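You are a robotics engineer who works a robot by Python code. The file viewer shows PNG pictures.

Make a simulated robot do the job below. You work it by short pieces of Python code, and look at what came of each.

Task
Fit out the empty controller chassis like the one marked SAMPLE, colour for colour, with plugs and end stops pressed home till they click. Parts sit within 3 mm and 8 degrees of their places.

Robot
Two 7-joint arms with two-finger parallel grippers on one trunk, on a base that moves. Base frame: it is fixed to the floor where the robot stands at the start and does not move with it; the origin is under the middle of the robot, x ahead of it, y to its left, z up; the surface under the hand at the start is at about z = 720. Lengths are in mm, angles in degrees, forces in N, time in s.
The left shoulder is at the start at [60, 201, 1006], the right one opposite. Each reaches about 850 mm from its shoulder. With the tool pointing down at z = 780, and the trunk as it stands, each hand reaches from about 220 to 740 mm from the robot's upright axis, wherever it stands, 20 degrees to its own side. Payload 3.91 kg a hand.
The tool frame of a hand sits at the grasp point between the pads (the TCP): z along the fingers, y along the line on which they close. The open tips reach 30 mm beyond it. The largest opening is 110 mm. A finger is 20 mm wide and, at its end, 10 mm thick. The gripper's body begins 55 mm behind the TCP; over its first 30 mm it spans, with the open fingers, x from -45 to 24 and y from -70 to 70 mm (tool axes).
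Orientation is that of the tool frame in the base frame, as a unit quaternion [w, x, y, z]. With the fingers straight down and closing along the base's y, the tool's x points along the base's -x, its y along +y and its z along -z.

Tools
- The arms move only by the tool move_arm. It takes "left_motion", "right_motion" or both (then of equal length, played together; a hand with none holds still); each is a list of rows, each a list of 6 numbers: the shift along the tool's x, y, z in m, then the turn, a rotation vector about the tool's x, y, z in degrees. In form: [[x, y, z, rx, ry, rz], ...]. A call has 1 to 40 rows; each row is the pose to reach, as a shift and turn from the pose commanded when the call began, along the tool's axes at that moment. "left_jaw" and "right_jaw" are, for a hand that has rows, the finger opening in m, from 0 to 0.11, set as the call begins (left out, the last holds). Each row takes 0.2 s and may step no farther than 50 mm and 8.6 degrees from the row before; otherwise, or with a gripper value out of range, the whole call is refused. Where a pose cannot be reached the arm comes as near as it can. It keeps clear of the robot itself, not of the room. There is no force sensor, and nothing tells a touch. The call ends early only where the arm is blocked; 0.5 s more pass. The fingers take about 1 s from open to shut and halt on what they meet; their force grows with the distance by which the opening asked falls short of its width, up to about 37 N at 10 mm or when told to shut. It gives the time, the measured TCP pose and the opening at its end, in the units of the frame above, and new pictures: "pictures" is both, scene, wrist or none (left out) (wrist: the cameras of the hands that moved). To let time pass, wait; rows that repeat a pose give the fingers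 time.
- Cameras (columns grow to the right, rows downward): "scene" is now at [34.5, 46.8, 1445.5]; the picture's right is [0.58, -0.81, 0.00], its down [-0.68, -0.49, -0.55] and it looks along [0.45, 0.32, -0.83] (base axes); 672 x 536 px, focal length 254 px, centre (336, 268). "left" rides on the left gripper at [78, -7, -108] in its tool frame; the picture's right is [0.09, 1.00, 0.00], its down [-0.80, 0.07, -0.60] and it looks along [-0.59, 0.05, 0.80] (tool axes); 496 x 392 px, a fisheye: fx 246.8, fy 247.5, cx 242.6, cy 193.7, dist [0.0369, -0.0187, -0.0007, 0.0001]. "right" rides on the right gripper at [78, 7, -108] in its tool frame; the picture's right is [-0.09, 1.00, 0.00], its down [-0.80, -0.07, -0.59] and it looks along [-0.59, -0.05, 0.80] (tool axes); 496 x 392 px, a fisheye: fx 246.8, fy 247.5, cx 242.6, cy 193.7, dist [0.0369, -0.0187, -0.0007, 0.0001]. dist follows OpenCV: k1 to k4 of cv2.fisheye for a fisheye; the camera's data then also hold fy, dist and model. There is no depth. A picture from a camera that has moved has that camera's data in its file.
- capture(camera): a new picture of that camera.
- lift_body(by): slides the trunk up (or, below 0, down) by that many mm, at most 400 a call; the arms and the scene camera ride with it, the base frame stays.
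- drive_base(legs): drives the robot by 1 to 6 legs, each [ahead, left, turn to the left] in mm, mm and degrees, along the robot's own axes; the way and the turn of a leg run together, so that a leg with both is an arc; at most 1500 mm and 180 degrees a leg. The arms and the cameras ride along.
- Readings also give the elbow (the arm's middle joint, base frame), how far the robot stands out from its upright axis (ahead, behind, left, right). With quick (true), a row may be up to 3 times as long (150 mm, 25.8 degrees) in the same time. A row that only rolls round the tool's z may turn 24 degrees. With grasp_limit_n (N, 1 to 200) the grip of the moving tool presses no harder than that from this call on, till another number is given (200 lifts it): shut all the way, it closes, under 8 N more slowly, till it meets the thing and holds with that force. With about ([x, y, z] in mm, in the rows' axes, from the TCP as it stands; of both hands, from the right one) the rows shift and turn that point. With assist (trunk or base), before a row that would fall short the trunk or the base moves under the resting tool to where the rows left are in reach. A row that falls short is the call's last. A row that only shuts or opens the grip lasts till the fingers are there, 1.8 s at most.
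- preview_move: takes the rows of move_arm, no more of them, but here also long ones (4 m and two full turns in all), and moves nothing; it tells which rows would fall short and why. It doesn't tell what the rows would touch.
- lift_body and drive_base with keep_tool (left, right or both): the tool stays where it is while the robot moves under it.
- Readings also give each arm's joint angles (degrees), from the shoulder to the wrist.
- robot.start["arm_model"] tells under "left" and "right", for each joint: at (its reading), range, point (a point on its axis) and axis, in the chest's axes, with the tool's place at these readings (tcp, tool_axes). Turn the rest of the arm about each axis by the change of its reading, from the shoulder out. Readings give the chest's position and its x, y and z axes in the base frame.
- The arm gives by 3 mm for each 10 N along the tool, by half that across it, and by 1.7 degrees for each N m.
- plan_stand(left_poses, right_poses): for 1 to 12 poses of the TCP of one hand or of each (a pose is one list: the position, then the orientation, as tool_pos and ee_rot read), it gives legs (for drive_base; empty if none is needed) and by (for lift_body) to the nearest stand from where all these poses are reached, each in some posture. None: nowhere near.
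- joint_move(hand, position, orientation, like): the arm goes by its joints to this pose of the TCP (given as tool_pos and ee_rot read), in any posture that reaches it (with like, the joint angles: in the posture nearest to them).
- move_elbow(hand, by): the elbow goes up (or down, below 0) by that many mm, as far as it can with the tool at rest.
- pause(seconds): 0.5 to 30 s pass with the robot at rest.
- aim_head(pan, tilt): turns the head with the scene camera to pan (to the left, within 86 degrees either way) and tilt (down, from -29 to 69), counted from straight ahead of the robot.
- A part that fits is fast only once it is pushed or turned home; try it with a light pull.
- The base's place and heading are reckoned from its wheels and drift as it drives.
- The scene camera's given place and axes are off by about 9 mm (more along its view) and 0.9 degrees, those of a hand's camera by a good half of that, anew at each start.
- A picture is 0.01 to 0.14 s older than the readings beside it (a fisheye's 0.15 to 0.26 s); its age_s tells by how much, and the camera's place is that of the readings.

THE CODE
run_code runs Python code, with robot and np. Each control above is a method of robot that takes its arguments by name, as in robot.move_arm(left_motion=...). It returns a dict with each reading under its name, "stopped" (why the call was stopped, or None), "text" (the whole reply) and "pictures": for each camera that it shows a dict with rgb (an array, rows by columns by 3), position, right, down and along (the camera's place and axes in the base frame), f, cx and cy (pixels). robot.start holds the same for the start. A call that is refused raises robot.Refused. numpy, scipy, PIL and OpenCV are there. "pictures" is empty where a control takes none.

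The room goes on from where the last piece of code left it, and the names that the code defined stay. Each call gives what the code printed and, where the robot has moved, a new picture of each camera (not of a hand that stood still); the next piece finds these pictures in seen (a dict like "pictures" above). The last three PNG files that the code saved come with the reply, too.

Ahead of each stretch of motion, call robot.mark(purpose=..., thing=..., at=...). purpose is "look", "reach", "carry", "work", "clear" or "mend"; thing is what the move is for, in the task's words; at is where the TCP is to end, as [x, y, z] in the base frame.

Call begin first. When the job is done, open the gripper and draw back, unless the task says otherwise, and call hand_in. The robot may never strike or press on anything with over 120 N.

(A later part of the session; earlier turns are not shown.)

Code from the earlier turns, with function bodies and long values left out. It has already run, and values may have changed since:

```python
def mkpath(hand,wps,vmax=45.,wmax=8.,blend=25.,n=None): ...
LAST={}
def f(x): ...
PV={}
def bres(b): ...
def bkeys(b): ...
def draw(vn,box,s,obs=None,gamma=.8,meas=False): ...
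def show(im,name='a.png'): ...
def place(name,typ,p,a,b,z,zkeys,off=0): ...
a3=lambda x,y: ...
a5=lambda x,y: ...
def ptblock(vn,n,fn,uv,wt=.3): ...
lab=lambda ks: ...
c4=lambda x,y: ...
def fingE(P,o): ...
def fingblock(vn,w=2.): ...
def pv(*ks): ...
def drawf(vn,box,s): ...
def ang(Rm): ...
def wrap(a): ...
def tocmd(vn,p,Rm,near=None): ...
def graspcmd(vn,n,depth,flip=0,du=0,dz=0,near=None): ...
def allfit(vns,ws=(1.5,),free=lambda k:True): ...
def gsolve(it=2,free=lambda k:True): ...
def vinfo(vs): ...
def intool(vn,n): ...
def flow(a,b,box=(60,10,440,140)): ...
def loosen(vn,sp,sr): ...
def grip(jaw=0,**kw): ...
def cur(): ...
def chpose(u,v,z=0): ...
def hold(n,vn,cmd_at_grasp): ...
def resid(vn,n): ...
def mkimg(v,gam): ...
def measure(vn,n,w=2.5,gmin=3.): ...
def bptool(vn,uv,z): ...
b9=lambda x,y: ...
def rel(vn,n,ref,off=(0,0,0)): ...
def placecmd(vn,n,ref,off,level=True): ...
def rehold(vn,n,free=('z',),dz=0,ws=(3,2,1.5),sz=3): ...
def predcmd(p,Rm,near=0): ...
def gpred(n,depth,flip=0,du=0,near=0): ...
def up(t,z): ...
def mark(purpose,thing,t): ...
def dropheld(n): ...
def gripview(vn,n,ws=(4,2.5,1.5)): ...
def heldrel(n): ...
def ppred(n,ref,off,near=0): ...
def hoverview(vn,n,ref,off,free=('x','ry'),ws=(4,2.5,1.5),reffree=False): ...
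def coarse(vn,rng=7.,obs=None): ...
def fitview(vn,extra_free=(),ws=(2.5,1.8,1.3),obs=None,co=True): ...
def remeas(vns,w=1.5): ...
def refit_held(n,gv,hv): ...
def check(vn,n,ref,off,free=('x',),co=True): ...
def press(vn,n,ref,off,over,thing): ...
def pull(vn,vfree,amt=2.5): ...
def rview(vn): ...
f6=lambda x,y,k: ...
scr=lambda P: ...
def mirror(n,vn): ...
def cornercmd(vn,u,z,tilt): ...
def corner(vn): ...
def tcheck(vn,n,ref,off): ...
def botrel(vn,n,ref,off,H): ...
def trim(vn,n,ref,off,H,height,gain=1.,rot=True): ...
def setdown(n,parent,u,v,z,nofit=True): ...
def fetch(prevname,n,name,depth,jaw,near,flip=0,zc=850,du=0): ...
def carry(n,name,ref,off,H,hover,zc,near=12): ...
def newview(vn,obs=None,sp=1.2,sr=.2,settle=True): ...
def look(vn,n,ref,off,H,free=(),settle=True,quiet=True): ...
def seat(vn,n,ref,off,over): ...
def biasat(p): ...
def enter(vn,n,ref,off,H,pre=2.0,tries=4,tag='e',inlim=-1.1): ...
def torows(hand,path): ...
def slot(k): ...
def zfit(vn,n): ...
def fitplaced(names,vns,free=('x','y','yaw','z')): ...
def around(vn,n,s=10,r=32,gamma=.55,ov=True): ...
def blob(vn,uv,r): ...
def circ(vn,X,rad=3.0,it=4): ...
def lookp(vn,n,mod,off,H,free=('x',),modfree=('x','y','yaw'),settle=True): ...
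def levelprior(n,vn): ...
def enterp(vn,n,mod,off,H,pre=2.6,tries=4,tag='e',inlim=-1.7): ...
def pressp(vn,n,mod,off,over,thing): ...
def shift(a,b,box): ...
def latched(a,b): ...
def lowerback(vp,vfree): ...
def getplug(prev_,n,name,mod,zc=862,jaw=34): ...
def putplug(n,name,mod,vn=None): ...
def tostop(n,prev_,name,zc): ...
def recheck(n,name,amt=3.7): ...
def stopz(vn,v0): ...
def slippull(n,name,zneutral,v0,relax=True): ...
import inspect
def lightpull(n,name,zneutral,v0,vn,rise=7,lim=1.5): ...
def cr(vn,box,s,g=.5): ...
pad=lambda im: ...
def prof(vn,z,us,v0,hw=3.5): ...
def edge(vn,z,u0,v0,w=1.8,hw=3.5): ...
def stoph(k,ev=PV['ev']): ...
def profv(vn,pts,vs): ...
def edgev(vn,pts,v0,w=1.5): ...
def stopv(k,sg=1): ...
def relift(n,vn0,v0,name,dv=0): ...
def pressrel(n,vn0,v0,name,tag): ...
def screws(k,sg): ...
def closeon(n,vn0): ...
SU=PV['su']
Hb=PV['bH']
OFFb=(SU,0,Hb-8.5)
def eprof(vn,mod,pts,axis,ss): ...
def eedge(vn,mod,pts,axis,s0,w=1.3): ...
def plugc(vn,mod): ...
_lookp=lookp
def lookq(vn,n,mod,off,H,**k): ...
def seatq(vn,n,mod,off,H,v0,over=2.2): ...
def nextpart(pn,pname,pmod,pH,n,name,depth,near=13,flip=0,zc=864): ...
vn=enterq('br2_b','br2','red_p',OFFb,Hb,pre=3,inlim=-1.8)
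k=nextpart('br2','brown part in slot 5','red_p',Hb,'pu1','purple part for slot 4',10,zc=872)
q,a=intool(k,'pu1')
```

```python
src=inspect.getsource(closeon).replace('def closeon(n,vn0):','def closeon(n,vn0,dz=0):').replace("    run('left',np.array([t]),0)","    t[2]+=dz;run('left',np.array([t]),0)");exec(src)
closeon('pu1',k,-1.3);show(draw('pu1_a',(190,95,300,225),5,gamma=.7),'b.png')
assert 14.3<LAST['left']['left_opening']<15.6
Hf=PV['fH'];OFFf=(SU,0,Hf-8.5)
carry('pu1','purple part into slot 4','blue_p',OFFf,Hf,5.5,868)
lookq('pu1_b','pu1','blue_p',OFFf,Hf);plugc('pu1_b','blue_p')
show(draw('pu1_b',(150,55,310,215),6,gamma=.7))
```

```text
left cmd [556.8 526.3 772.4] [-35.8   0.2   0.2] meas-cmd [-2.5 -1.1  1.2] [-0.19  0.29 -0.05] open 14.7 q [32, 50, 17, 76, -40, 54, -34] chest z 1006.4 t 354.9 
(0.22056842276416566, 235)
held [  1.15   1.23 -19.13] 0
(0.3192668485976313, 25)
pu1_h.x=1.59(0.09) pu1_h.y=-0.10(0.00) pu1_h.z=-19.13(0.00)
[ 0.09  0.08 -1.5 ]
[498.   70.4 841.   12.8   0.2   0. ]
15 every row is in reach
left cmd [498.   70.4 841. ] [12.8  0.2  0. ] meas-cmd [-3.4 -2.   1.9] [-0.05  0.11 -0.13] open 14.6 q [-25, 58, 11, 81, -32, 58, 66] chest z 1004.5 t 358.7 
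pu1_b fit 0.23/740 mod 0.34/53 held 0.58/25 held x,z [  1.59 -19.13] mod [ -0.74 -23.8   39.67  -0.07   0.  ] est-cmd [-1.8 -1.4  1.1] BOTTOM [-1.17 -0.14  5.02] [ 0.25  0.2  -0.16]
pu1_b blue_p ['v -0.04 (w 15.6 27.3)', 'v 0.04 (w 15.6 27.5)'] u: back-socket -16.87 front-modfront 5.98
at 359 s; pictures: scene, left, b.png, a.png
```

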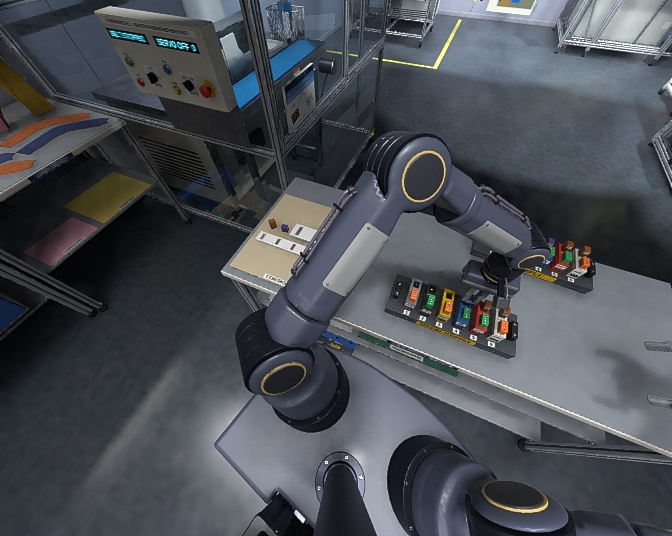

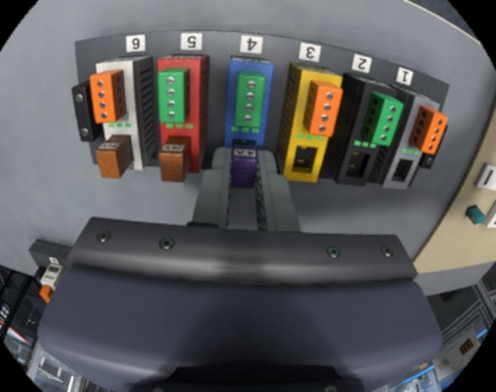

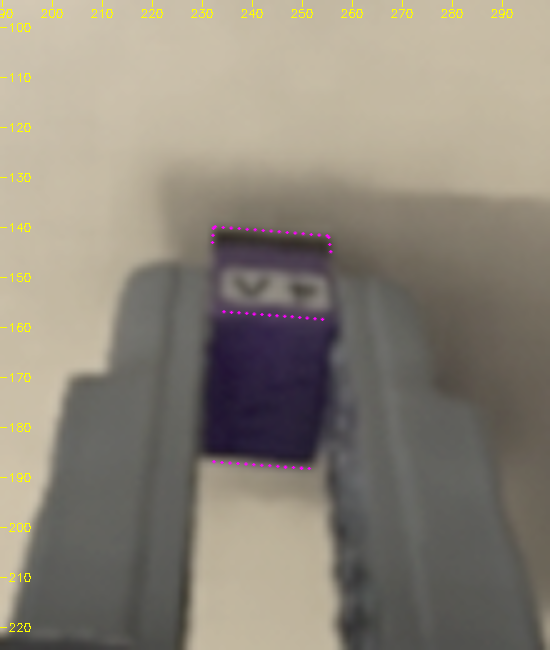

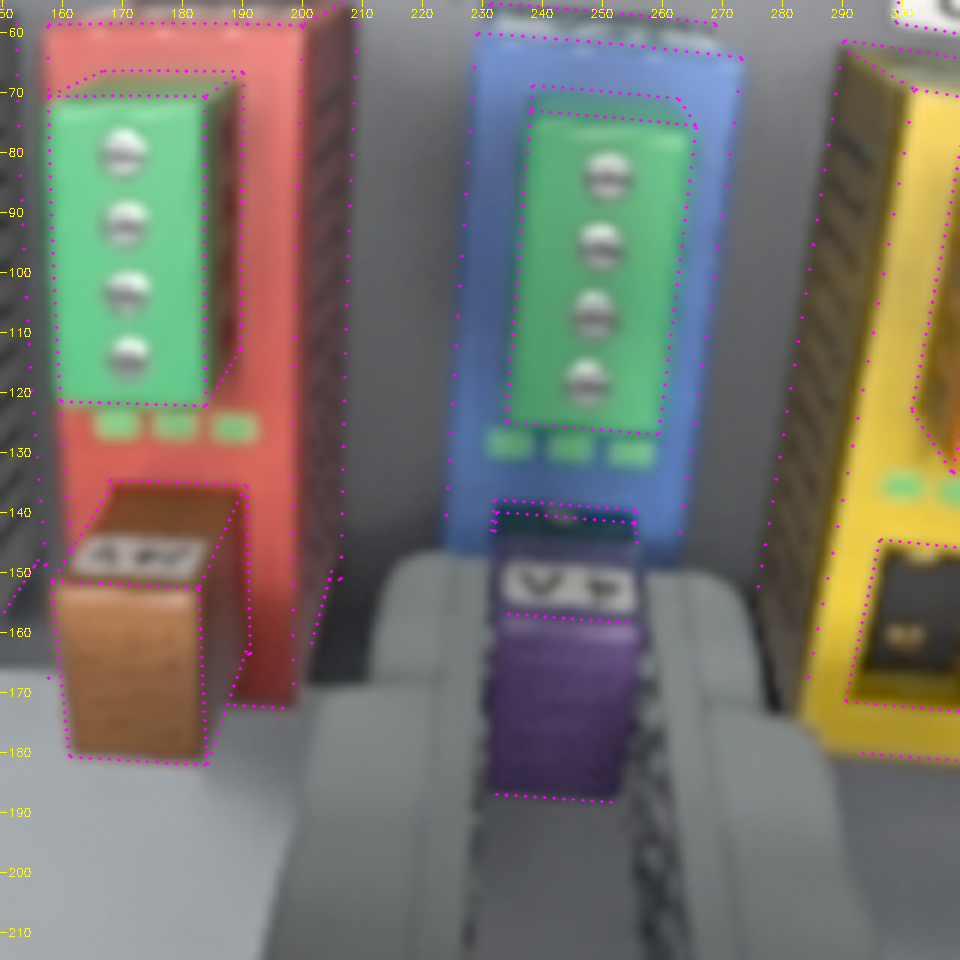

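```python
vn=enterq('pu1_b','pu1','blue_p',OFFf,Hf,pre=3.4,inlim=-1.5)
if vn: seatq(vn,'pu1','blue_p',OFFf,Hf,-23.3)
```

```text
trim [ 0.81  0.17 -8.42  0.    0.    0.  ]
left cmd [498.8  70.5 832.6] [12.8  0.2  0. ] meas-cmd [-2.4 -1.   2.1] [-0.05  0.11 -0.24] open 14.6 q [-25, 59, 11, 81, -32, 56, 66] chest z 1004.5 t 360.1 
pu1_e0 fit 0.25/734 mod 0.25/55 held 0.29/15 held x,z [  1.59 -19.13] mod [ -0.64 -23.68  39.67  -0.09   0.  ] est-cmd [-1.1 -0.5  0.5] BOTTOM [ 0.49  0.43 -3.96] [ 0.22  0.16 -0.15]
seat [-0.28 -0.1  -6.74  0.    0.    0.  ]
left cmd [498.6  70.4 825.9] [12.8  0.2  0. ] meas-cmd [-1.  -0.6  2.4] [ 0.08  0.   -0.13] open 14.6 q [-25, 59, 10, 81, -32, 56, 66] chest z 1004.6 t 361.3 
pu1_s fit 0.25/732 mod 0.34/54 held 0.23/15 held x,z [  1.59 -19.13] mod [ -0.85 -23.79  39.67  -0.15   0.  ] est-cmd [-0.9 -0.9  1.9] BOTTOM [ 0.63  0.01 -9.3 ] [ 0.17 -0.05 -0.06]
pu1_s blue_p ['v -0.05 (w 15.7 27.4)', 'v 0.07 (w 15.7 27.6)'] u: back-socket -16.92 front-modfront 5.72
at 362 s; pictures: scene, left, a.png
```

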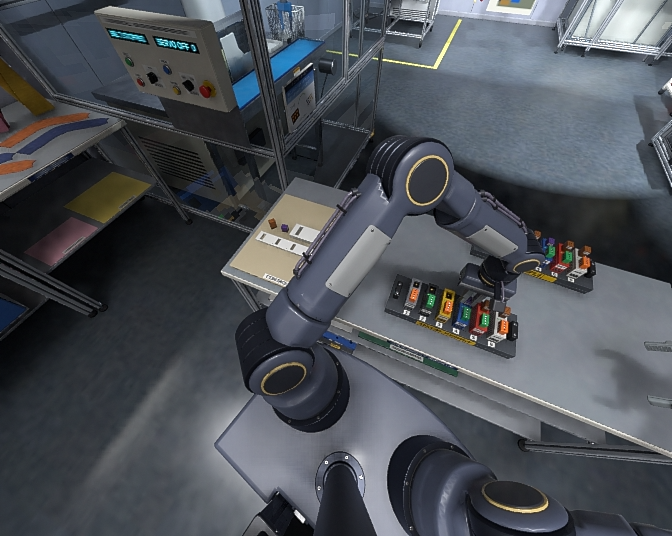

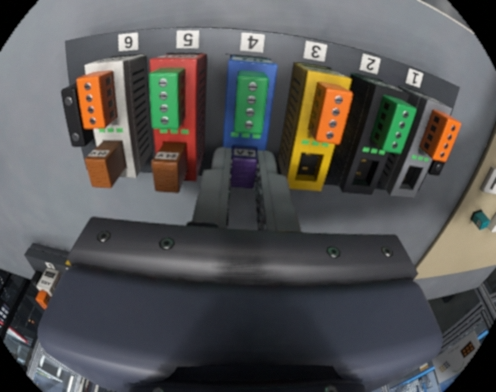

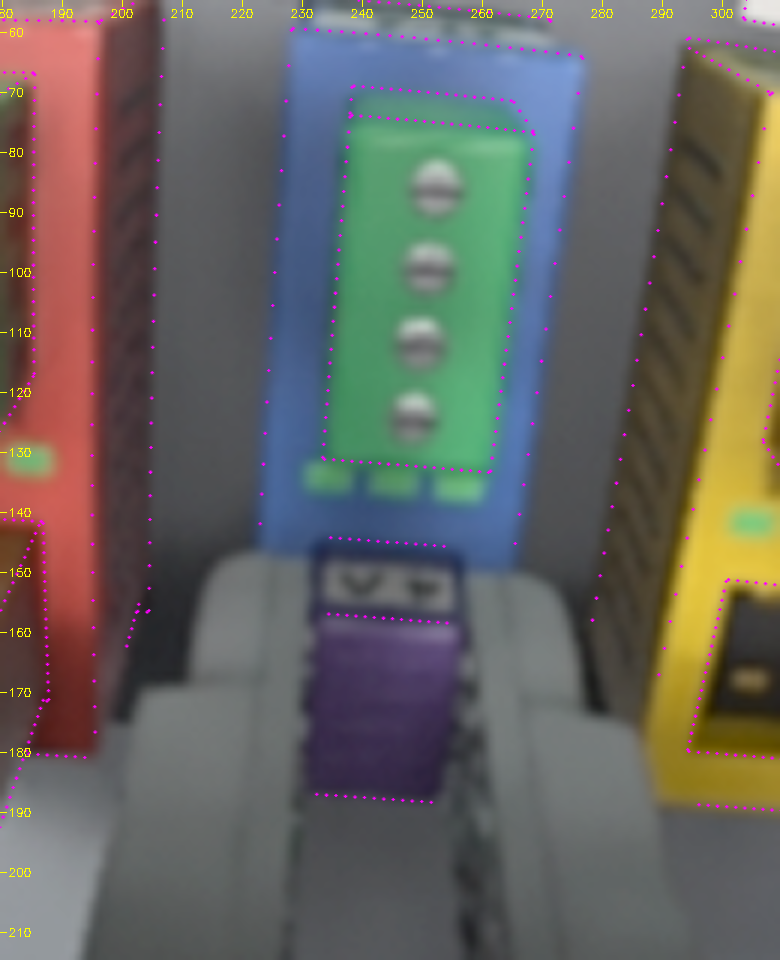

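```python
k=nextpart('pu1','purple part in slot 4','blue_p',Hf,'br3','brown part for slot 3',13,zc=866)
q,a=intool(k,'br3');assert abs(q[0])<4 and abs(q[1])<3.5 and abs((a[2]+90)%180-90)<5
closeon('br3',k);show(draw('br3_a',(190,95,300,225),5,gamma=.7))
```

```text
[424.4 740.3 780.2 -23.7   0.1   0.2]
19 every row is in reach
[[499.0, 70.0, 846.0], [495.0, 99.0, 865.0], [491.0, 143.0, 864.0], [486.0, 187.0, 863.0], [481.0, 231.0, 862.0]] [[432.0, 671.0, 853.0], [427.0, 715.0, 852.0], [424.0, 740.0, 824.0], [424.0, 740.0, 795.0], [424.0, 740.0, 780.0]]
left cmd [498.6  70.4 825.9] [12.8  0.2  0. ] meas-cmd [-3.4 -1.9  0.3] [ 0.19  0.02 -0.13] open 33.0 q [-25, 60, 10, 81, -32, 56, 66] chest z 1004.4 t 362.6 
left cmd [424.4 740.3 780.2] [-23.7   0.1   0.2] meas-cmd [-3.2 -2.9  1. ] [-0.12  0.2  -0.19] open 33.0 q [56, 44, 13, 71, -28, 54, -57] chest z 1006.6 t 367.4 
(0.07562452165688621, 151)
br3_0 d [ 0.03 -0.49 -0.18 -0.06  0.06  0.05] est-cmd [-3.2 -2.2  1.2] [-0.02 -0.2  -0.22] read-cmd [-3.2 -2.8  1.1] cam-cmd [-3.4 -0.7  1.6]
(array([  0.56,   1.34, -16.76]), array([ 0.03, -0.07,  0.04]))
(0.16883724351346668, 50)
(array([  0.52,   1.15, -16.76]), array([ 0.03, -0.07,  0.78]))
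left cmd [424.7 741.1 780.2] [-23.7   0.1   0.2] meas-cmd [-3.6 -2.6 -0.1] [-0.12  0.2  -0.19] open 15.2 q [56, 44, 13, 71, -28, 54, -57] chest z 1006.6 t 368.7 
(0.09867485750872802, 196)
held [ -0.14   0.54 -16.15] 0
(0.23170232051625195, 30)
br3_h.x=-0.08(0.09) br3_h.y=-0.10(0.00) br3_h.z=-16.15(0.00)
[ 0.03 -0.09  0.78]
at 369 s; pictures: scene, left, b.png, a.png
```

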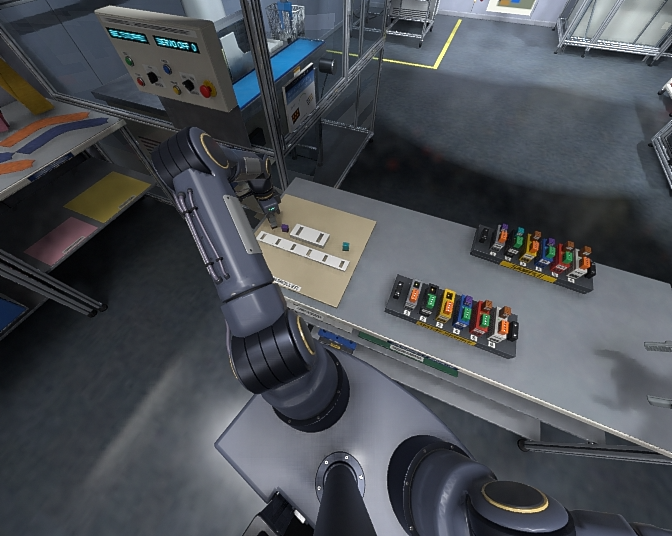

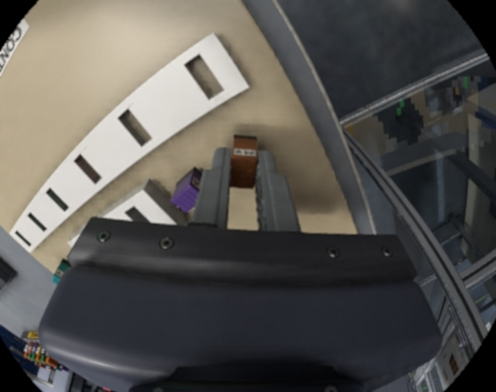

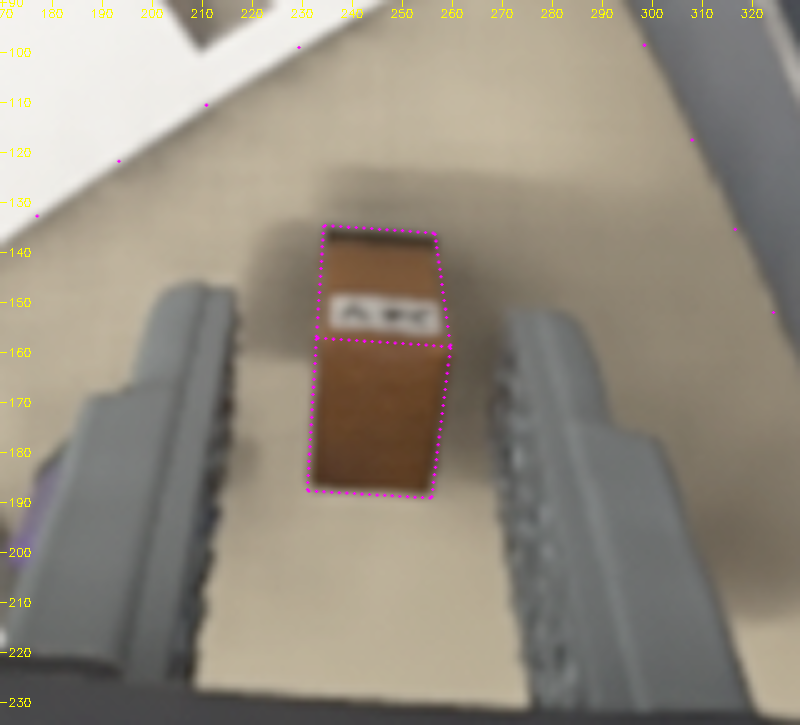

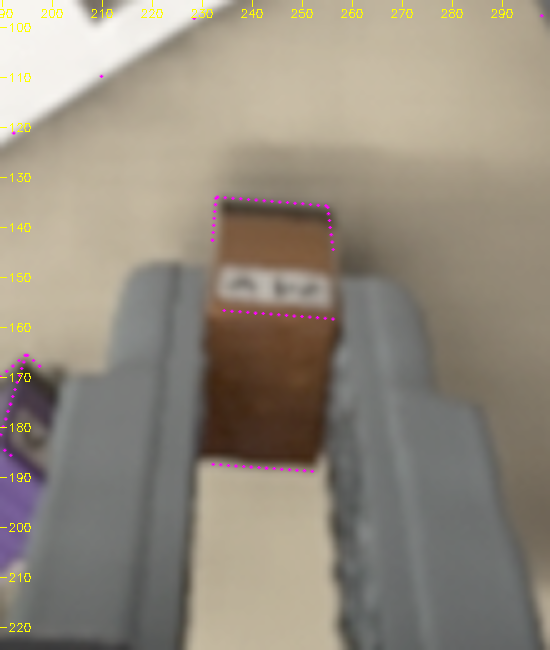

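```python
carry('br3','brown part into slot 3','yellow_p',OFFb,Hb,5.5,876)
e,a=lookq('br3_b','br3','yellow_p',OFFb,Hb);plugc('br3_b','yellow_p')
show(draw('br3_b',(150,55,310,215),6,gamma=.7),'b.png')
assert abs(e[0])<3.5 and abs(e[1])<3.5 and 2<e[2]<9
vn=enterq('br3_b','br3','yellow_p',OFFb,Hb,pre=3.4,inlim=-1.5)
if vn: seatq(vn,'br3','yellow_p',OFFb,Hb,22.8)
```

```text
[490.5 116.  847.9  12.8   0.1  -0.1]
19 every row is in reach
left cmd [490.5 116.  847.9] [12.8  0.1 -0.1] meas-cmd [-2.  -1.4  3.8] [0.16 0.   0.05] open 15.2 q [-20, 52, 13, 88, -34, 56, 65] chest z 1004.4 t 373.6 
br3_b fit 0.29/773 mod 0.07/64 held 0.66/29 held x,z [ -0.08 -16.15] mod [ 0.18 22.71 39.7  -0.15  0.  ] est-cmd [-0.6 -0.7  2.7] BOTTOM [0.53 0.1  6.62] [ 0.32 -0.02  0.21]
br3_b yellow_p ['v 0.03 (w 15.3 28.0)', 'v 0.18 (w 15.3 28.0)'] u: back-socket -16.82 front-modfront 5.36
trim [ -0.34  -0.2  -10.02   0.     0.     0.  ]
left cmd [490.2 115.8 837.9] [12.8  0.1 -0.1] meas-cmd [-3.  -1.7  3.5] [0.15 0.12 0.17] open 15.1 q [-20, 53, 12, 88, -34, 55, 65] chest z 1004.3 t 374.9 
br3_e0 fit 0.29/773 mod 0.08/65 held 0.58/25 held x,z [ -0.08 -16.15] mod [ 0.04 22.72 39.7  -0.05  0.  ] est-cmd [-0.7 -1.3  2.7] BOTTOM [ 0.14 -0.69 -3.4 ] [ 0.33 -0.08  0.11]
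seat [-0.2   0.51 -7.3   0.    0.    0.  ]
left cmd [490.  116.3 830.6] [12.8  0.1 -0.1] meas-cmd [-1.6 -1.6  5.1] [ 0.06 -0.12  0.17] open 15.1 q [-20, 54, 12, 88, -35, 54, 66] chest z 1004.5 t 376.0 
br3_s fit 0.29/782 mod 0.08/65 held 0.55/21 held x,z [ -0.08 -16.15] mod [-0.01 22.55 39.7  -0.03  0.  ] est-cmd [-0.6 -1.6  4.6] BOTTOM [ 0.2  -0.37 -8.77] [ 0.18 -0.2   0.15]
br3_s yellow_p ['v -0.01 (w 15.4 28.0)', 'v 0.07 (w 15.4 28.0)'] u: back-socket -16.69 front-modfront 5.48
at 377 s; pictures: scene, left, b.png, a.png
```

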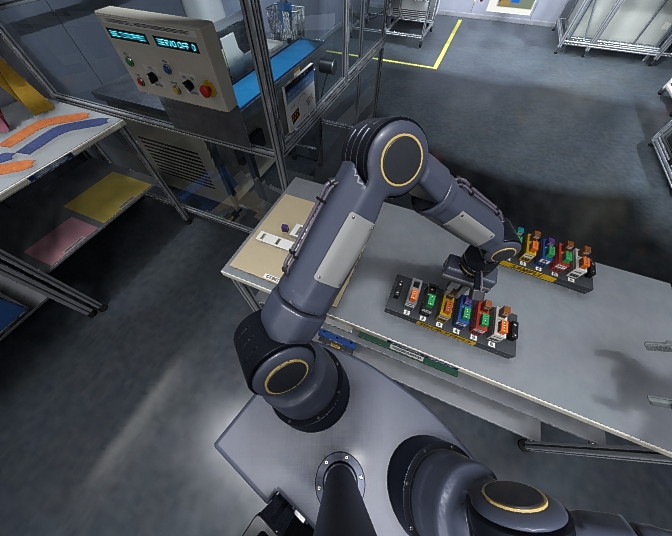

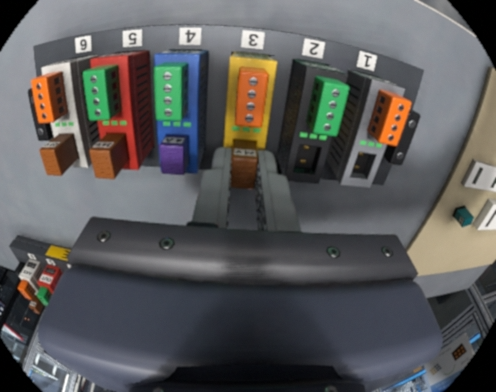

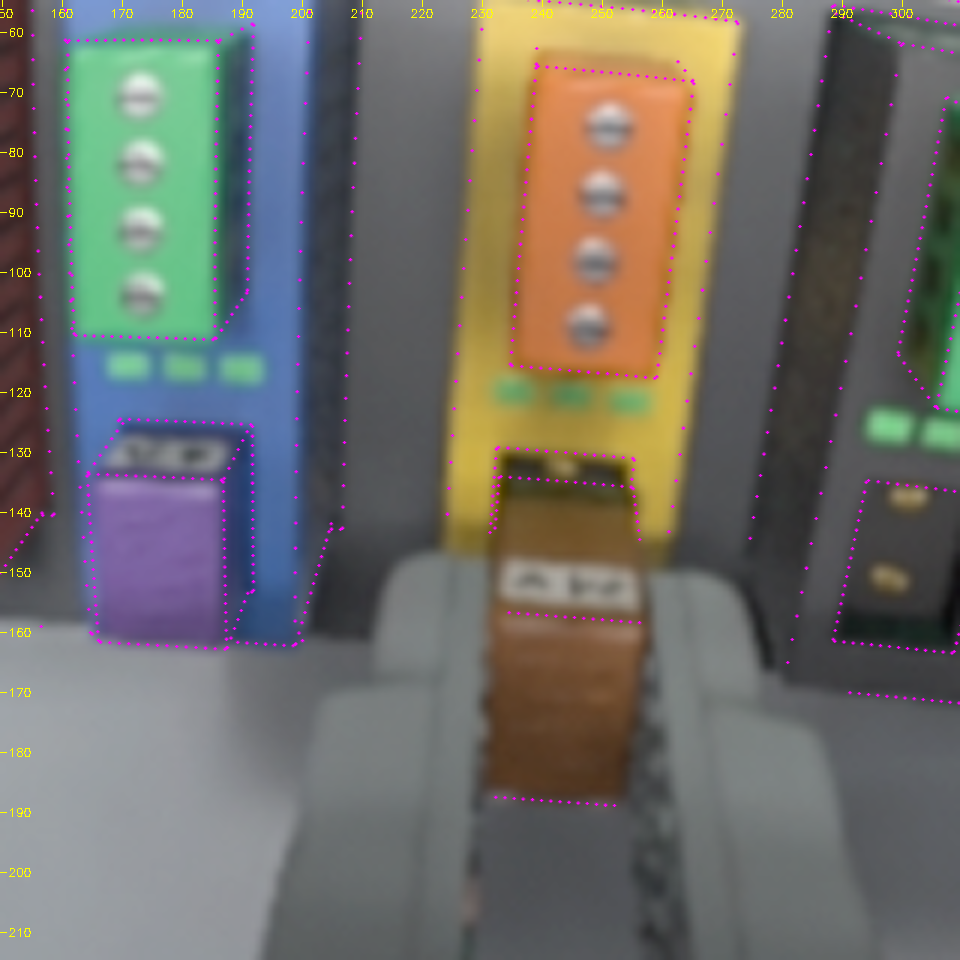

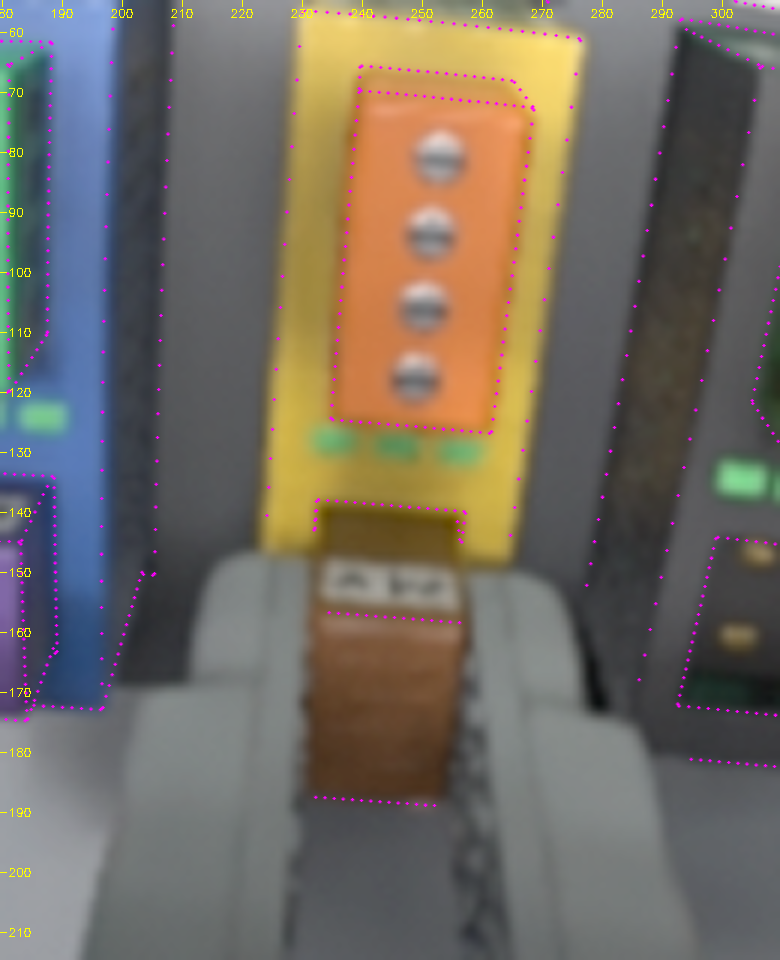

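```python
k=nextpart('br3','brown part in slot 3','yellow_p',Hb,'teal','teal part for slot 2',12.5,zc=870)
q,a=intool(k,'teal');assert abs(q[0])<4 and abs(q[1])<3.5 and abs((a[2]+90)%180-90)<5
closeon('teal',k);show(draw('teal_a',(190,95,300,225),5,gamma=.7))
```

```text
[494.2 469.6 774.6 -60.1   0.    0.3]
14 every row is in reach
[[490.0, 116.0, 849.0], [490.0, 139.0, 869.0], [491.0, 175.0, 868.0], [491.0, 210.0, 866.0], [492.0, 246.0, 864.0]] [[494.0, 424.0, 857.0], [494.0, 460.0, 854.0], [494.0, 470.0, 816.0], [494.0, 470.0, 788.0], [494.0, 470.0, 775.0]]
left cmd [490.  116.3 830.6] [12.8  0.1 -0.1] meas-cmd [-1.7 -2.   0.5] [0.03 0.1  0.17] open 32.8 q [-20, 54, 12, 89, -35, 53, 66] chest z 1004.2 t 377.3 
left cmd [494.2 469.6 774.6] [-60.1   0.    0.3] meas-cmd [ 0.2 -0.5  1.3] [-0.22  0.06 -0.05] open 32.8 q [33, 44, 21, 95, -48, 47, -43] chest z 1007.0 t 381.1 
(0.10536282271521605, 130)
teal_0 d [-0.96 -0.63 -0.38 -0.02  0.09  0.13] est-cmd [ 0.4 -1.5  1.2] [ 0.12  0.07 -0.25] read-cmd [ 0.6 -0.7  1.1] cam-cmd [ 2.1 -1.1  1.9]
(array([ -1.02,  -1.81, -16.78]), array([-0.02,  0.1 , -0.14]))
(0.2479393765581851, 58)
(array([ -1.  ,  -1.98, -16.78]), array([-0.02,  0.1 ,  0.35]))
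left cmd [492.9 468.8 774.6] [-60.1   0.    0.3] meas-cmd [-0.3 -1.4  1.7] [-0.1   0.25 -0.05] open 14.8 q [33, 43, 21, 96, -48, 47, -43] chest z 1007.0 t 382.4 
(0.12024749901862958, 125)
held [ -0.52  -0.09 -16.66] 0
(0.24933158572710692, 28)
teal_h.x=-0.51(0.09) teal_h.y=-0.10(0.00) teal_h.z=-16.66(0.00)
[-0.03  0.05  0.36]
at 382 s; pictures: scene, left, b.png, a.png
```

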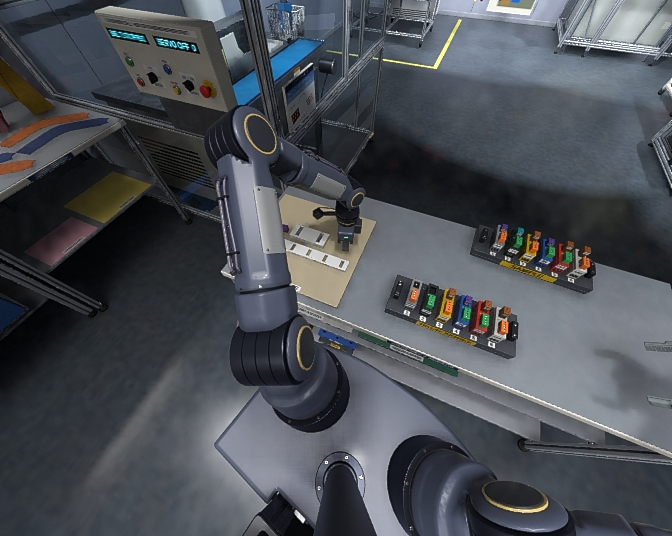

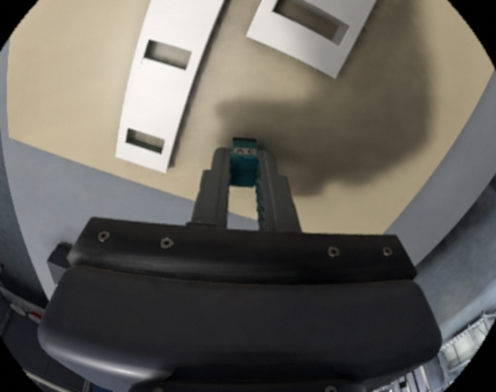

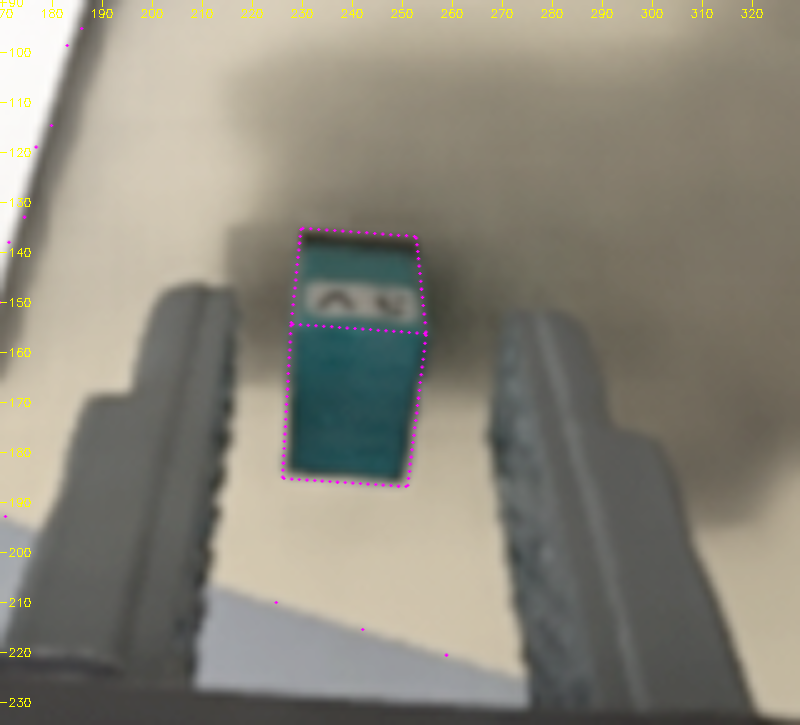

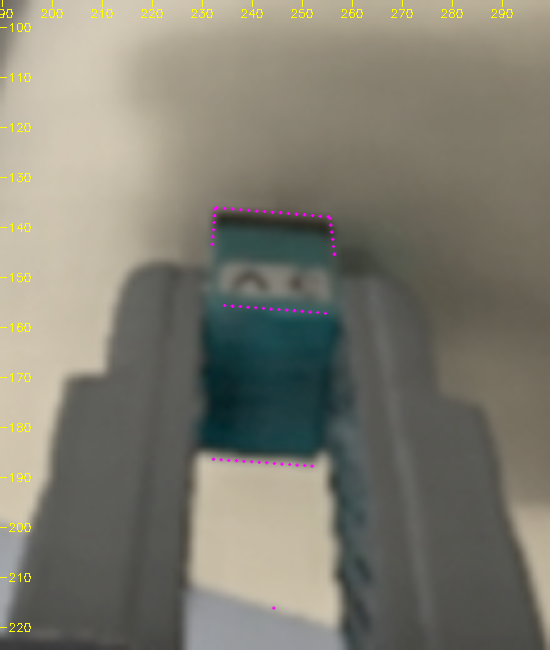

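```python
Ht=PV['tH'];OFFt=(SU,0,Ht-8.5)
PROXY={'black_p':'g1_p'}
src=inspect.getsource(_lookp).replace('def lookp','def _lookp2').replace("om=fit([vn],lambda k:k in[mod+'.'+a for a in modfree],ws=(2.2,1.4),obs=[mod])",
"px=[PROXY[mod]] if mod in PROXY else []\n    for p_ in px: OB[p_]['nofit']=False\n    om=fit([vn],lambda k:k in[mod+'.'+a for a in modfree],ws=(2.2,1.4),obs=[mod]+px)\n    for p_ in px: OB[p_]['nofit']=True");exec(src)
def lookq(vn,n,mod,off,H,**k): return _lookp2(vn,n,mod,off,H,free=(),**k)
carry('teal','teal part into slot 2','black_p',OFFt,Ht,5.5,868)
e,a=lookq('teal_b','teal','black_p',OFFt,Ht);plugc('teal_b','black_p')
show(draw('teal_b',(150,55,310,215),6,gamma=.6),'b.png')
```

```text
[480.7 160.9 842.7  12.4   0.2  -0.1]
13 every row is in reach
left cmd [480.7 160.9 842.7] [12.4  0.2 -0.1] meas-cmd [-4.1 -3.3 -1.7] [-0.3   0.05 -0.26] open 14.8 q [-15, 48, 12, 96, -36, 51, 63] chest z 1005.6 t 385.5 
teal_b fit 0.29/800 mod 0.56/119 held 0.41/31 held x,z [ -0.51 -16.66] mod [-0.15 68.72 39.7   0.05  0.  ] est-cmd [-2.4 -3.7 -1.5] BOTTOM [-1.67 -3.01  2.24] [-0.07  0.11 -0.64]
teal_b black_p ['v -0.03 (w 15.3 28.4)', 'v 0.16 (w 15.5 28.4)'] u: back-socket -16.71 front-modfront 5.97
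at 386 s; pictures: scene, left, b.png
```

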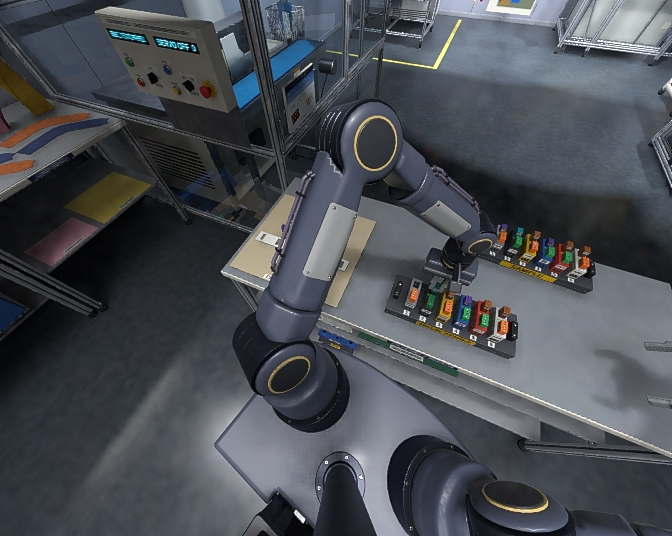

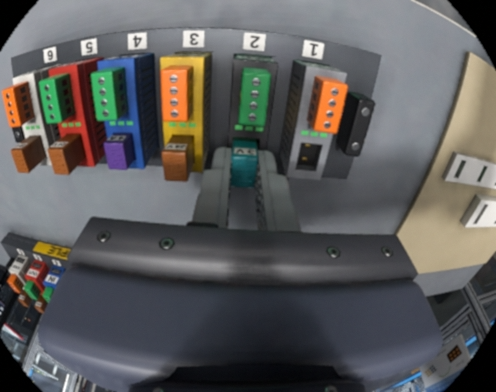

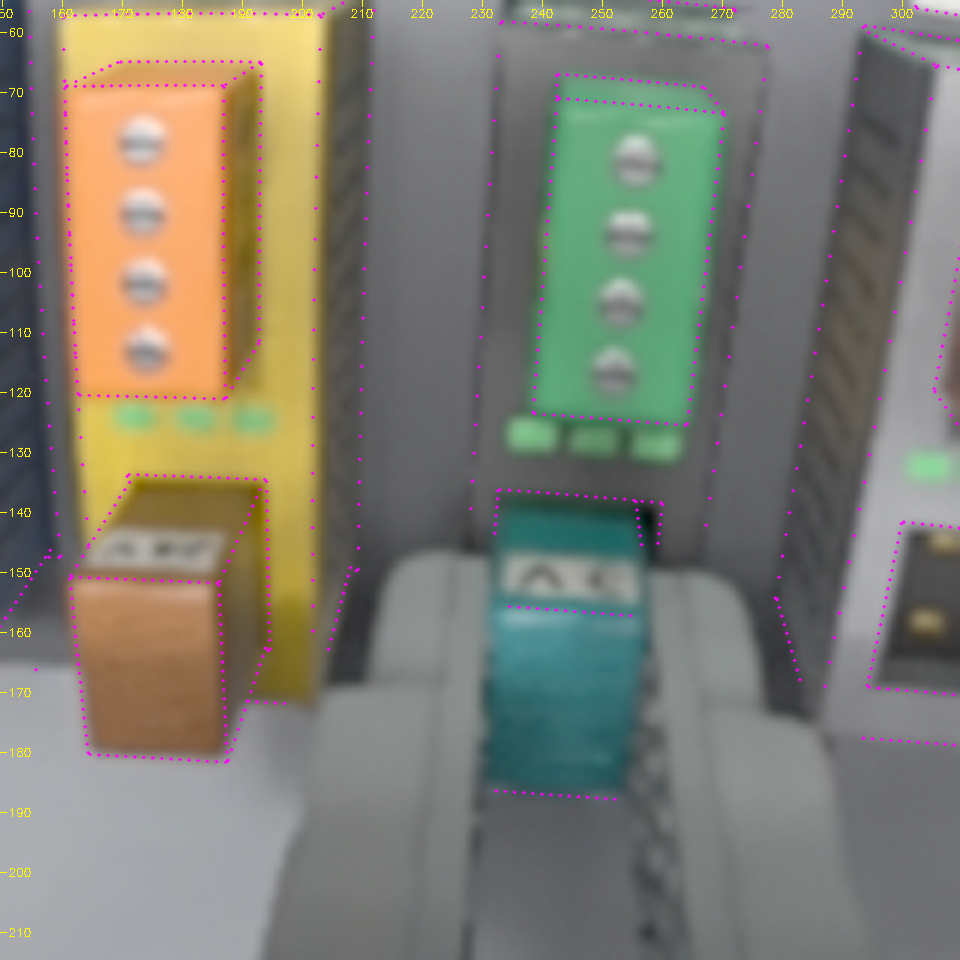

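```python
vn=enterq('teal_b','teal','black_p',OFFt,Ht,pre=4.2,inlim=-1.5)
if vn: seatq(vn,'teal','black_p',OFFt,Ht,68.8)
```

```text
trim [ 0.63  2.49 -6.44  0.    0.    0.  ]
left cmd [481.4 163.4 836.2] [12.4  0.2 -0.1] meas-cmd [-2.2 -3.4 -0.2] [-0.19  0.06 -0.26] open 14.8 q [-15, 49, 12, 95, -36, 51, 62] chest z 1005.6 t 386.9 
teal_e0 fit 0.29/782 mod 0.51/134 held 0.61/23 held x,z [ -0.51 -16.66] mod [-0.05 68.73 39.7   0.25  0.  ] est-cmd [-1.2 -3.5 -0.3] BOTTOM [ 0.59 -0.82 -2.92] [-0.08  0.09 -0.86]
seat [-0.48  0.52 -7.78  0.    0.    0.  ]
left cmd [480.9 163.9 828.4] [12.4  0.2 -0.1] meas-cmd [-2.2 -3.4  2.2] [-0.42  0.04 -0.15] open 14.8 q [-15, 49, 12, 96, -36, 50, 63] chest z 1005.7 t 388.0 
teal_s fit 0.30/762 mod 0.62/137 held 0.41/19 held x,z [ -0.51 -16.66] mod [-0.04 69.38 39.7   0.08  0.  ] est-cmd [-1.5 -2.6  2. ] BOTTOM [ 0.2  -0.11 -8.44] [-0.31  0.03 -0.67]
teal_s black_p ['v 0.24 (w 15.4 28.2)', 'v 0.23 (w 15.6 28.2)'] u: back-socket -17.01 front-modfront 6.32
at 389 s; pictures: scene, left, a.png
```

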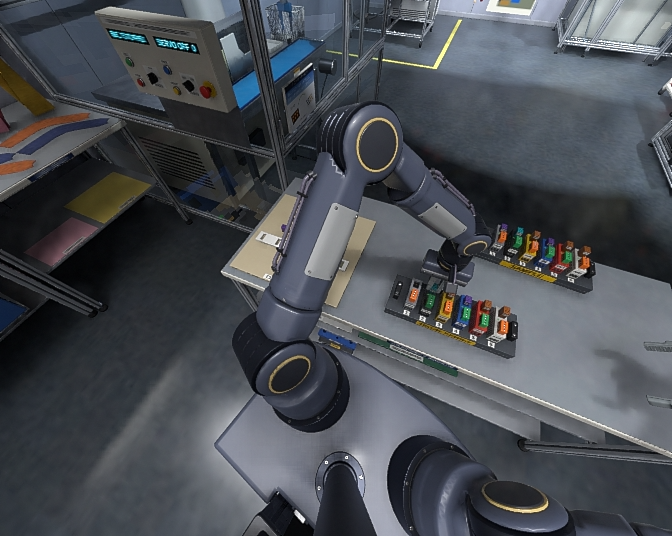

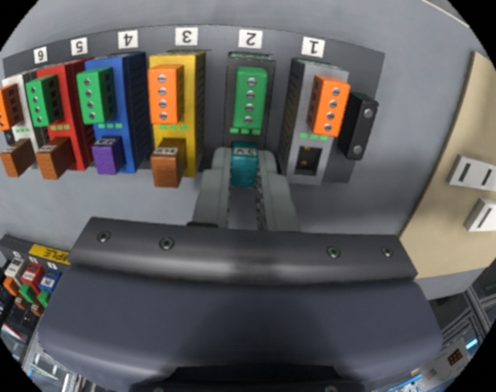

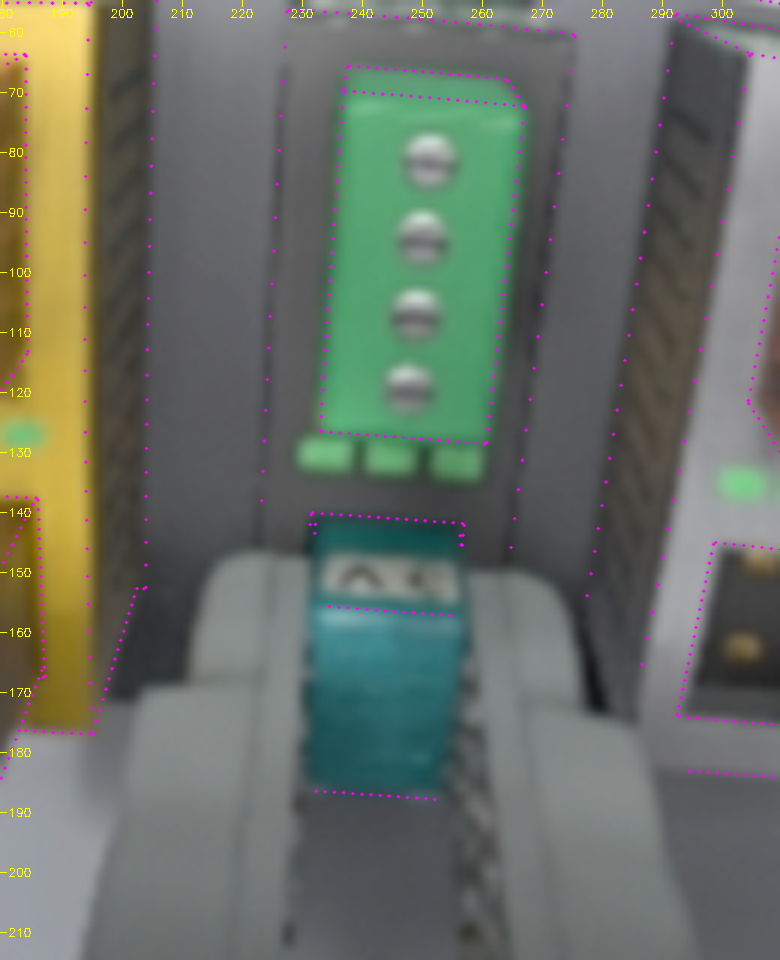

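```python
def plugc2(vn,mod):
    # lamp row against the plug's back end
    us=np.arange(-3,8,.1);pr=eprof(vn,mod,[(v,0) for v in(-7,-6,-5,-1,0,1,5,6,7)],0,us);base=np.median(pr[-12:],0);d=np.linalg.norm(pr-base,axis=1)
    led=[(u,0) for u in np.arange(1.,3.1,.4)]
    le=[eedge(vn,mod,led,1,s*9.0,1.) for s in(-1,1)]
    lb=eedge(vn,mod,[(v,0) for v in(-7.5,-6.5,-5.5,-1,0,1,5.5,6.5,7.5)],0,3.9,1.)
    pe=[eedge(vn,mod,[(u,19) for u in np.arange(-18,-8,.5)],1,s*7.8) for s in(-1,1)]
    pb=eedge(vn,mod,[(v,19.2) for v in np.arange(-5,5,.5)],0,-5.3,1.)
    print(vn,'lamps %.2f %.2f  dv %.2f  du %.2f (lamp back %.2f)'%(le[0],le[1],np.mean(pe)-np.mean(le),pb-lb,lb))
for vn_,m in(('br1_b','white_p'),('br2_b','red_p'),('pu1_b','blue_p'),('br3_b','yellow_p'),('teal_b','black_p'),('teal_e0','black_p'),('teal_s','black_p')): plugc2(vn_,m)
print([round(float(PV['pu2.'+a]),1) for a in('x','y','yaw')])
for fl,nr in((0,100),(180,-60)):
    g=gpred('pu2',11,flip=fl,near=nr);t=cur();path=mkpath('left',[up(t,866),up(g,850),g],blend=22);print(g.round(1),len(path),robot.preview_move(left_motion=torows('left',path))['text'])
```

```text
br1_b lamps -8.92 9.42  dv -0.01  du -7.78 (lamp back 2.98)
br2_b lamps -8.57 9.57  dv -0.49  du -8.07 (lamp back 2.89)
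pu1_b lamps -8.42 9.71  dv -0.54  du -8.51 (lamp back 3.12)
br3_b lamps -8.99 9.74  dv -0.00  du -8.00 (lamp back 2.82)
teal_b lamps -10.07 8.99  dv -0.06  du -8.36 (lamp back 2.87)
teal_e0 lamps -8.79 8.76  dv -0.74  du -8.32 (lamp back 3.02)
teal_s lamps -8.38 9.59  dv -0.43  du -8.61 (lamp back 3.09)
[434.5, 692.6, 112.7]
[436.8 693.7 772.5 112.7   0.1  -0.3] 17 every row is in reach
[436.8 693.7 772.5 -67.3  -0.1   0.3] 16 every row is in reach
at 389 s; pictures: scene
```

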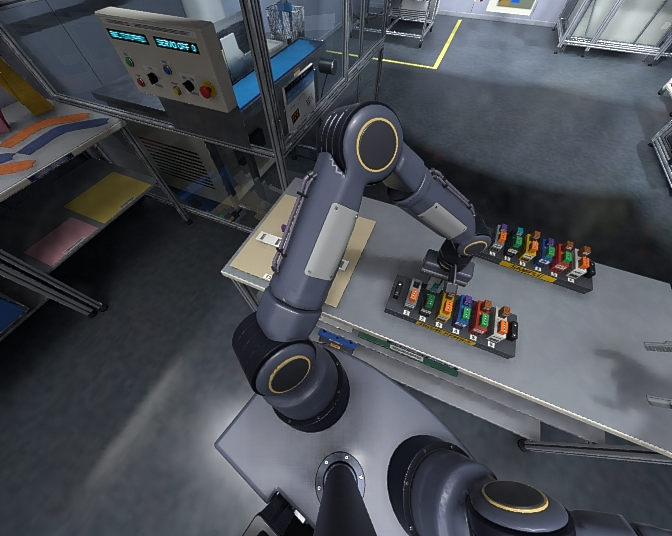

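```python
k=nextpart('teal','teal part in slot 2','black_p',Ht,'pu2','purple part for slot 1',11,near=100,zc=866)
q,a=intool(k,'pu2');print(q,a)
```

```text
[436.8 693.7 772.5 112.7   0.1  -0.3]
17 every row is in reach
[[481.0, 164.0, 848.0], [479.0, 192.0, 865.0], [475.0, 232.0, 864.0], [472.0, 273.0, 863.0], [468.0, 313.0, 862.0]] [[441.0, 638.0, 853.0], [438.0, 678.0, 851.0], [437.0, 694.0, 816.0], [437.0, 694.0, 787.0], [437.0, 694.0, 773.0]]
left cmd [480.9 163.9 828.4] [12.4  0.2 -0.1] meas-cmd [-2.7 -2.   1.7] [-0.11  0.42 -0.26] open 33.1 q [-15, 50, 11, 96, -36, 50, 62] chest z 1005.6 t 389.4 
left cmd [436.8 693.7 772.5] [112.7   0.1  -0.3] meas-cmd [-2.4 -2.8  0.6] [-0.22  0.12 -0.28] open 33.1 q [37, 42, -12, 78, -9, 46, 73] chest z 1005.2 t 393.3 
(0.067597362685686, 98)
pu2_0 d [-0.97 -0.56 -0.51  0.04  0.02  0.08] est-cmd [-2.7 -2.9  1.1] [-0.09 -0.1   0.22] read-cmd [-2.2 -3.   0.9] cam-cmd [-1.3 -1.8  2.4]
(array([  1.55,  -1.1 , -18.95]), array([ 0.04, -0.04,  0.04]))
(0.20991400189131426, 57)
(array([  1.68,  -1.14, -18.95]), array([ 0.04, -0.04,  0.39]))
[  1.68  -1.14 -18.95] [ 0.04 -0.04  0.39]
at 394 s; pictures: scene, left, b.png
```

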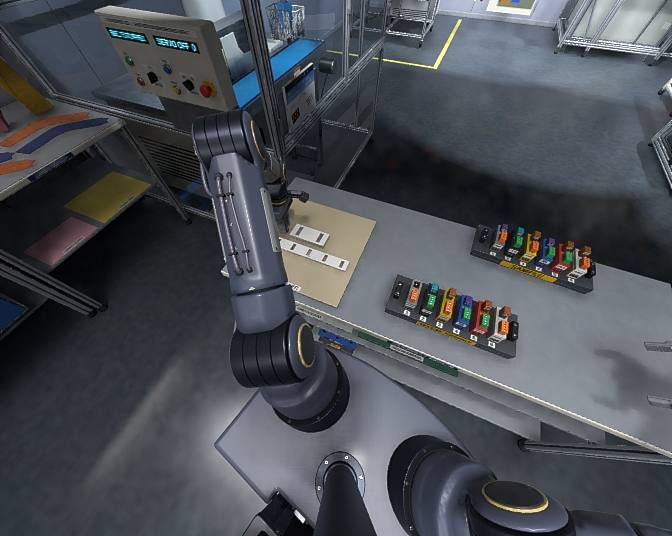

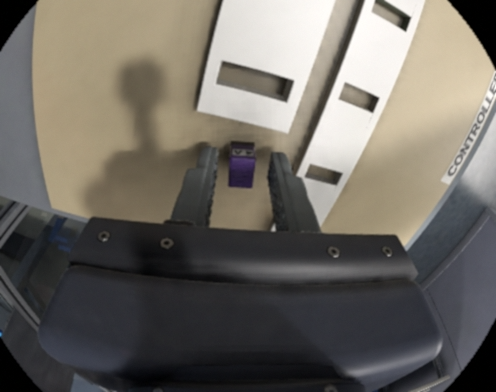

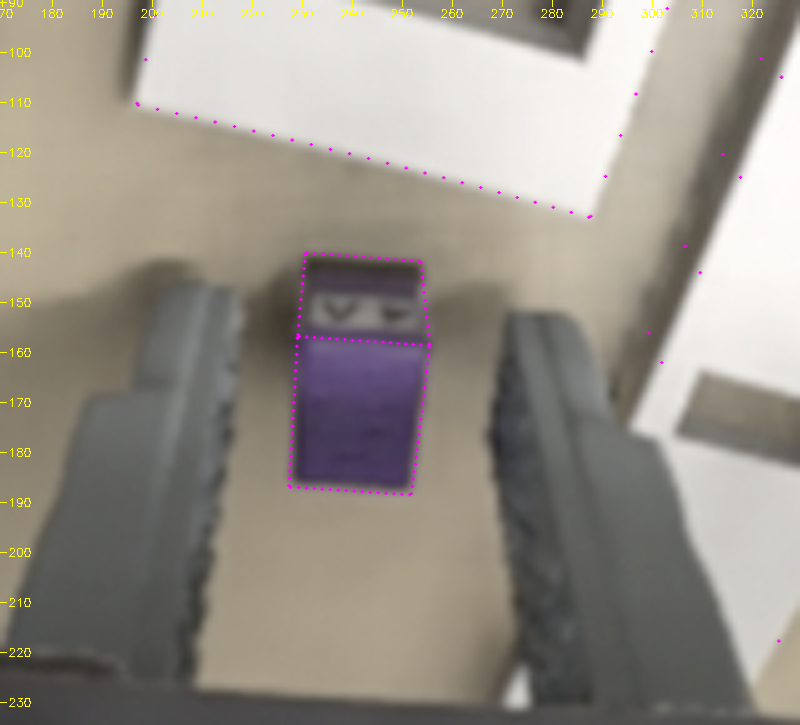

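```python
closeon('pu2',k);show(draw('pu2_a',(190,95,300,225),5,gamma=.7),'b.png')
assert 14.3<LAST['left']['left_opening']<15.6
carry('pu2','purple part into slot 1','grey_p',OFFf,Hf,6,866)
e,a=lookq('pu2_b','pu2','grey_p',OFFf,Hf);plugc('pu2_b','grey_p');screws('pu2_b',1)
show(draw('pu2_b',(170,55,330,215),6,gamma=.7))
```

```text
left cmd [437.6 694.  772.5] [112.7   0.1  -0.3] meas-cmd [-3.1 -3.6  1.6] [-0.22  0.12 -0.28] open 14.8 q [37, 42, -12, 78, -9, 46, 73] chest z 1005.1 t 394.5 
(0.06672380683667456, 97)
held [  1.77  -0.16 -18.64] 0
(0.15644605619693963, 25)
pu2_h.x=1.74(0.09) pu2_h.y=-0.10(0.00) pu2_h.z=-18.64(0.00)
[ 0.01 -0.04  0.39]
[467.8 205.3 841.2  12.8   0.1  -0. ]
17 every row is in reach
left cmd [467.8 205.3 841.2] [12.8  0.1 -0. ] meas-cmd [-1.3 -1.1  1.5] [-0.22 -0.15  0.2 ] open 14.8 q [-10, 43, 12, 102, -37, 49, 60] chest z 1004.9 t 398.4 
pu2_b fit 0.29/694 mod 0.16/61 held 0.42/24 held x,z [  1.74 -18.64] mod [ -0.59 115.04  39.8   -0.11   0.  ] est-cmd [ 0.1 -1.   1.5] BOTTOM [ 1.4  -0.91  5.86] [ 0.05 -0.06  0.2 ]
pu2_b grey_p ['v 0.00 (w 15.6 27.4)', 'v 0.16 (w 15.7 27.3)'] u: back-socket -16.57 front-modfront 5.69
pu2_b     cam [-55. 106. 201.] label -53.05 114.84 edge 175.00 screws-label [37.54 42.87] [67.52 42.65]
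at 399 s; pictures: scene, left, b.png, a.png
```

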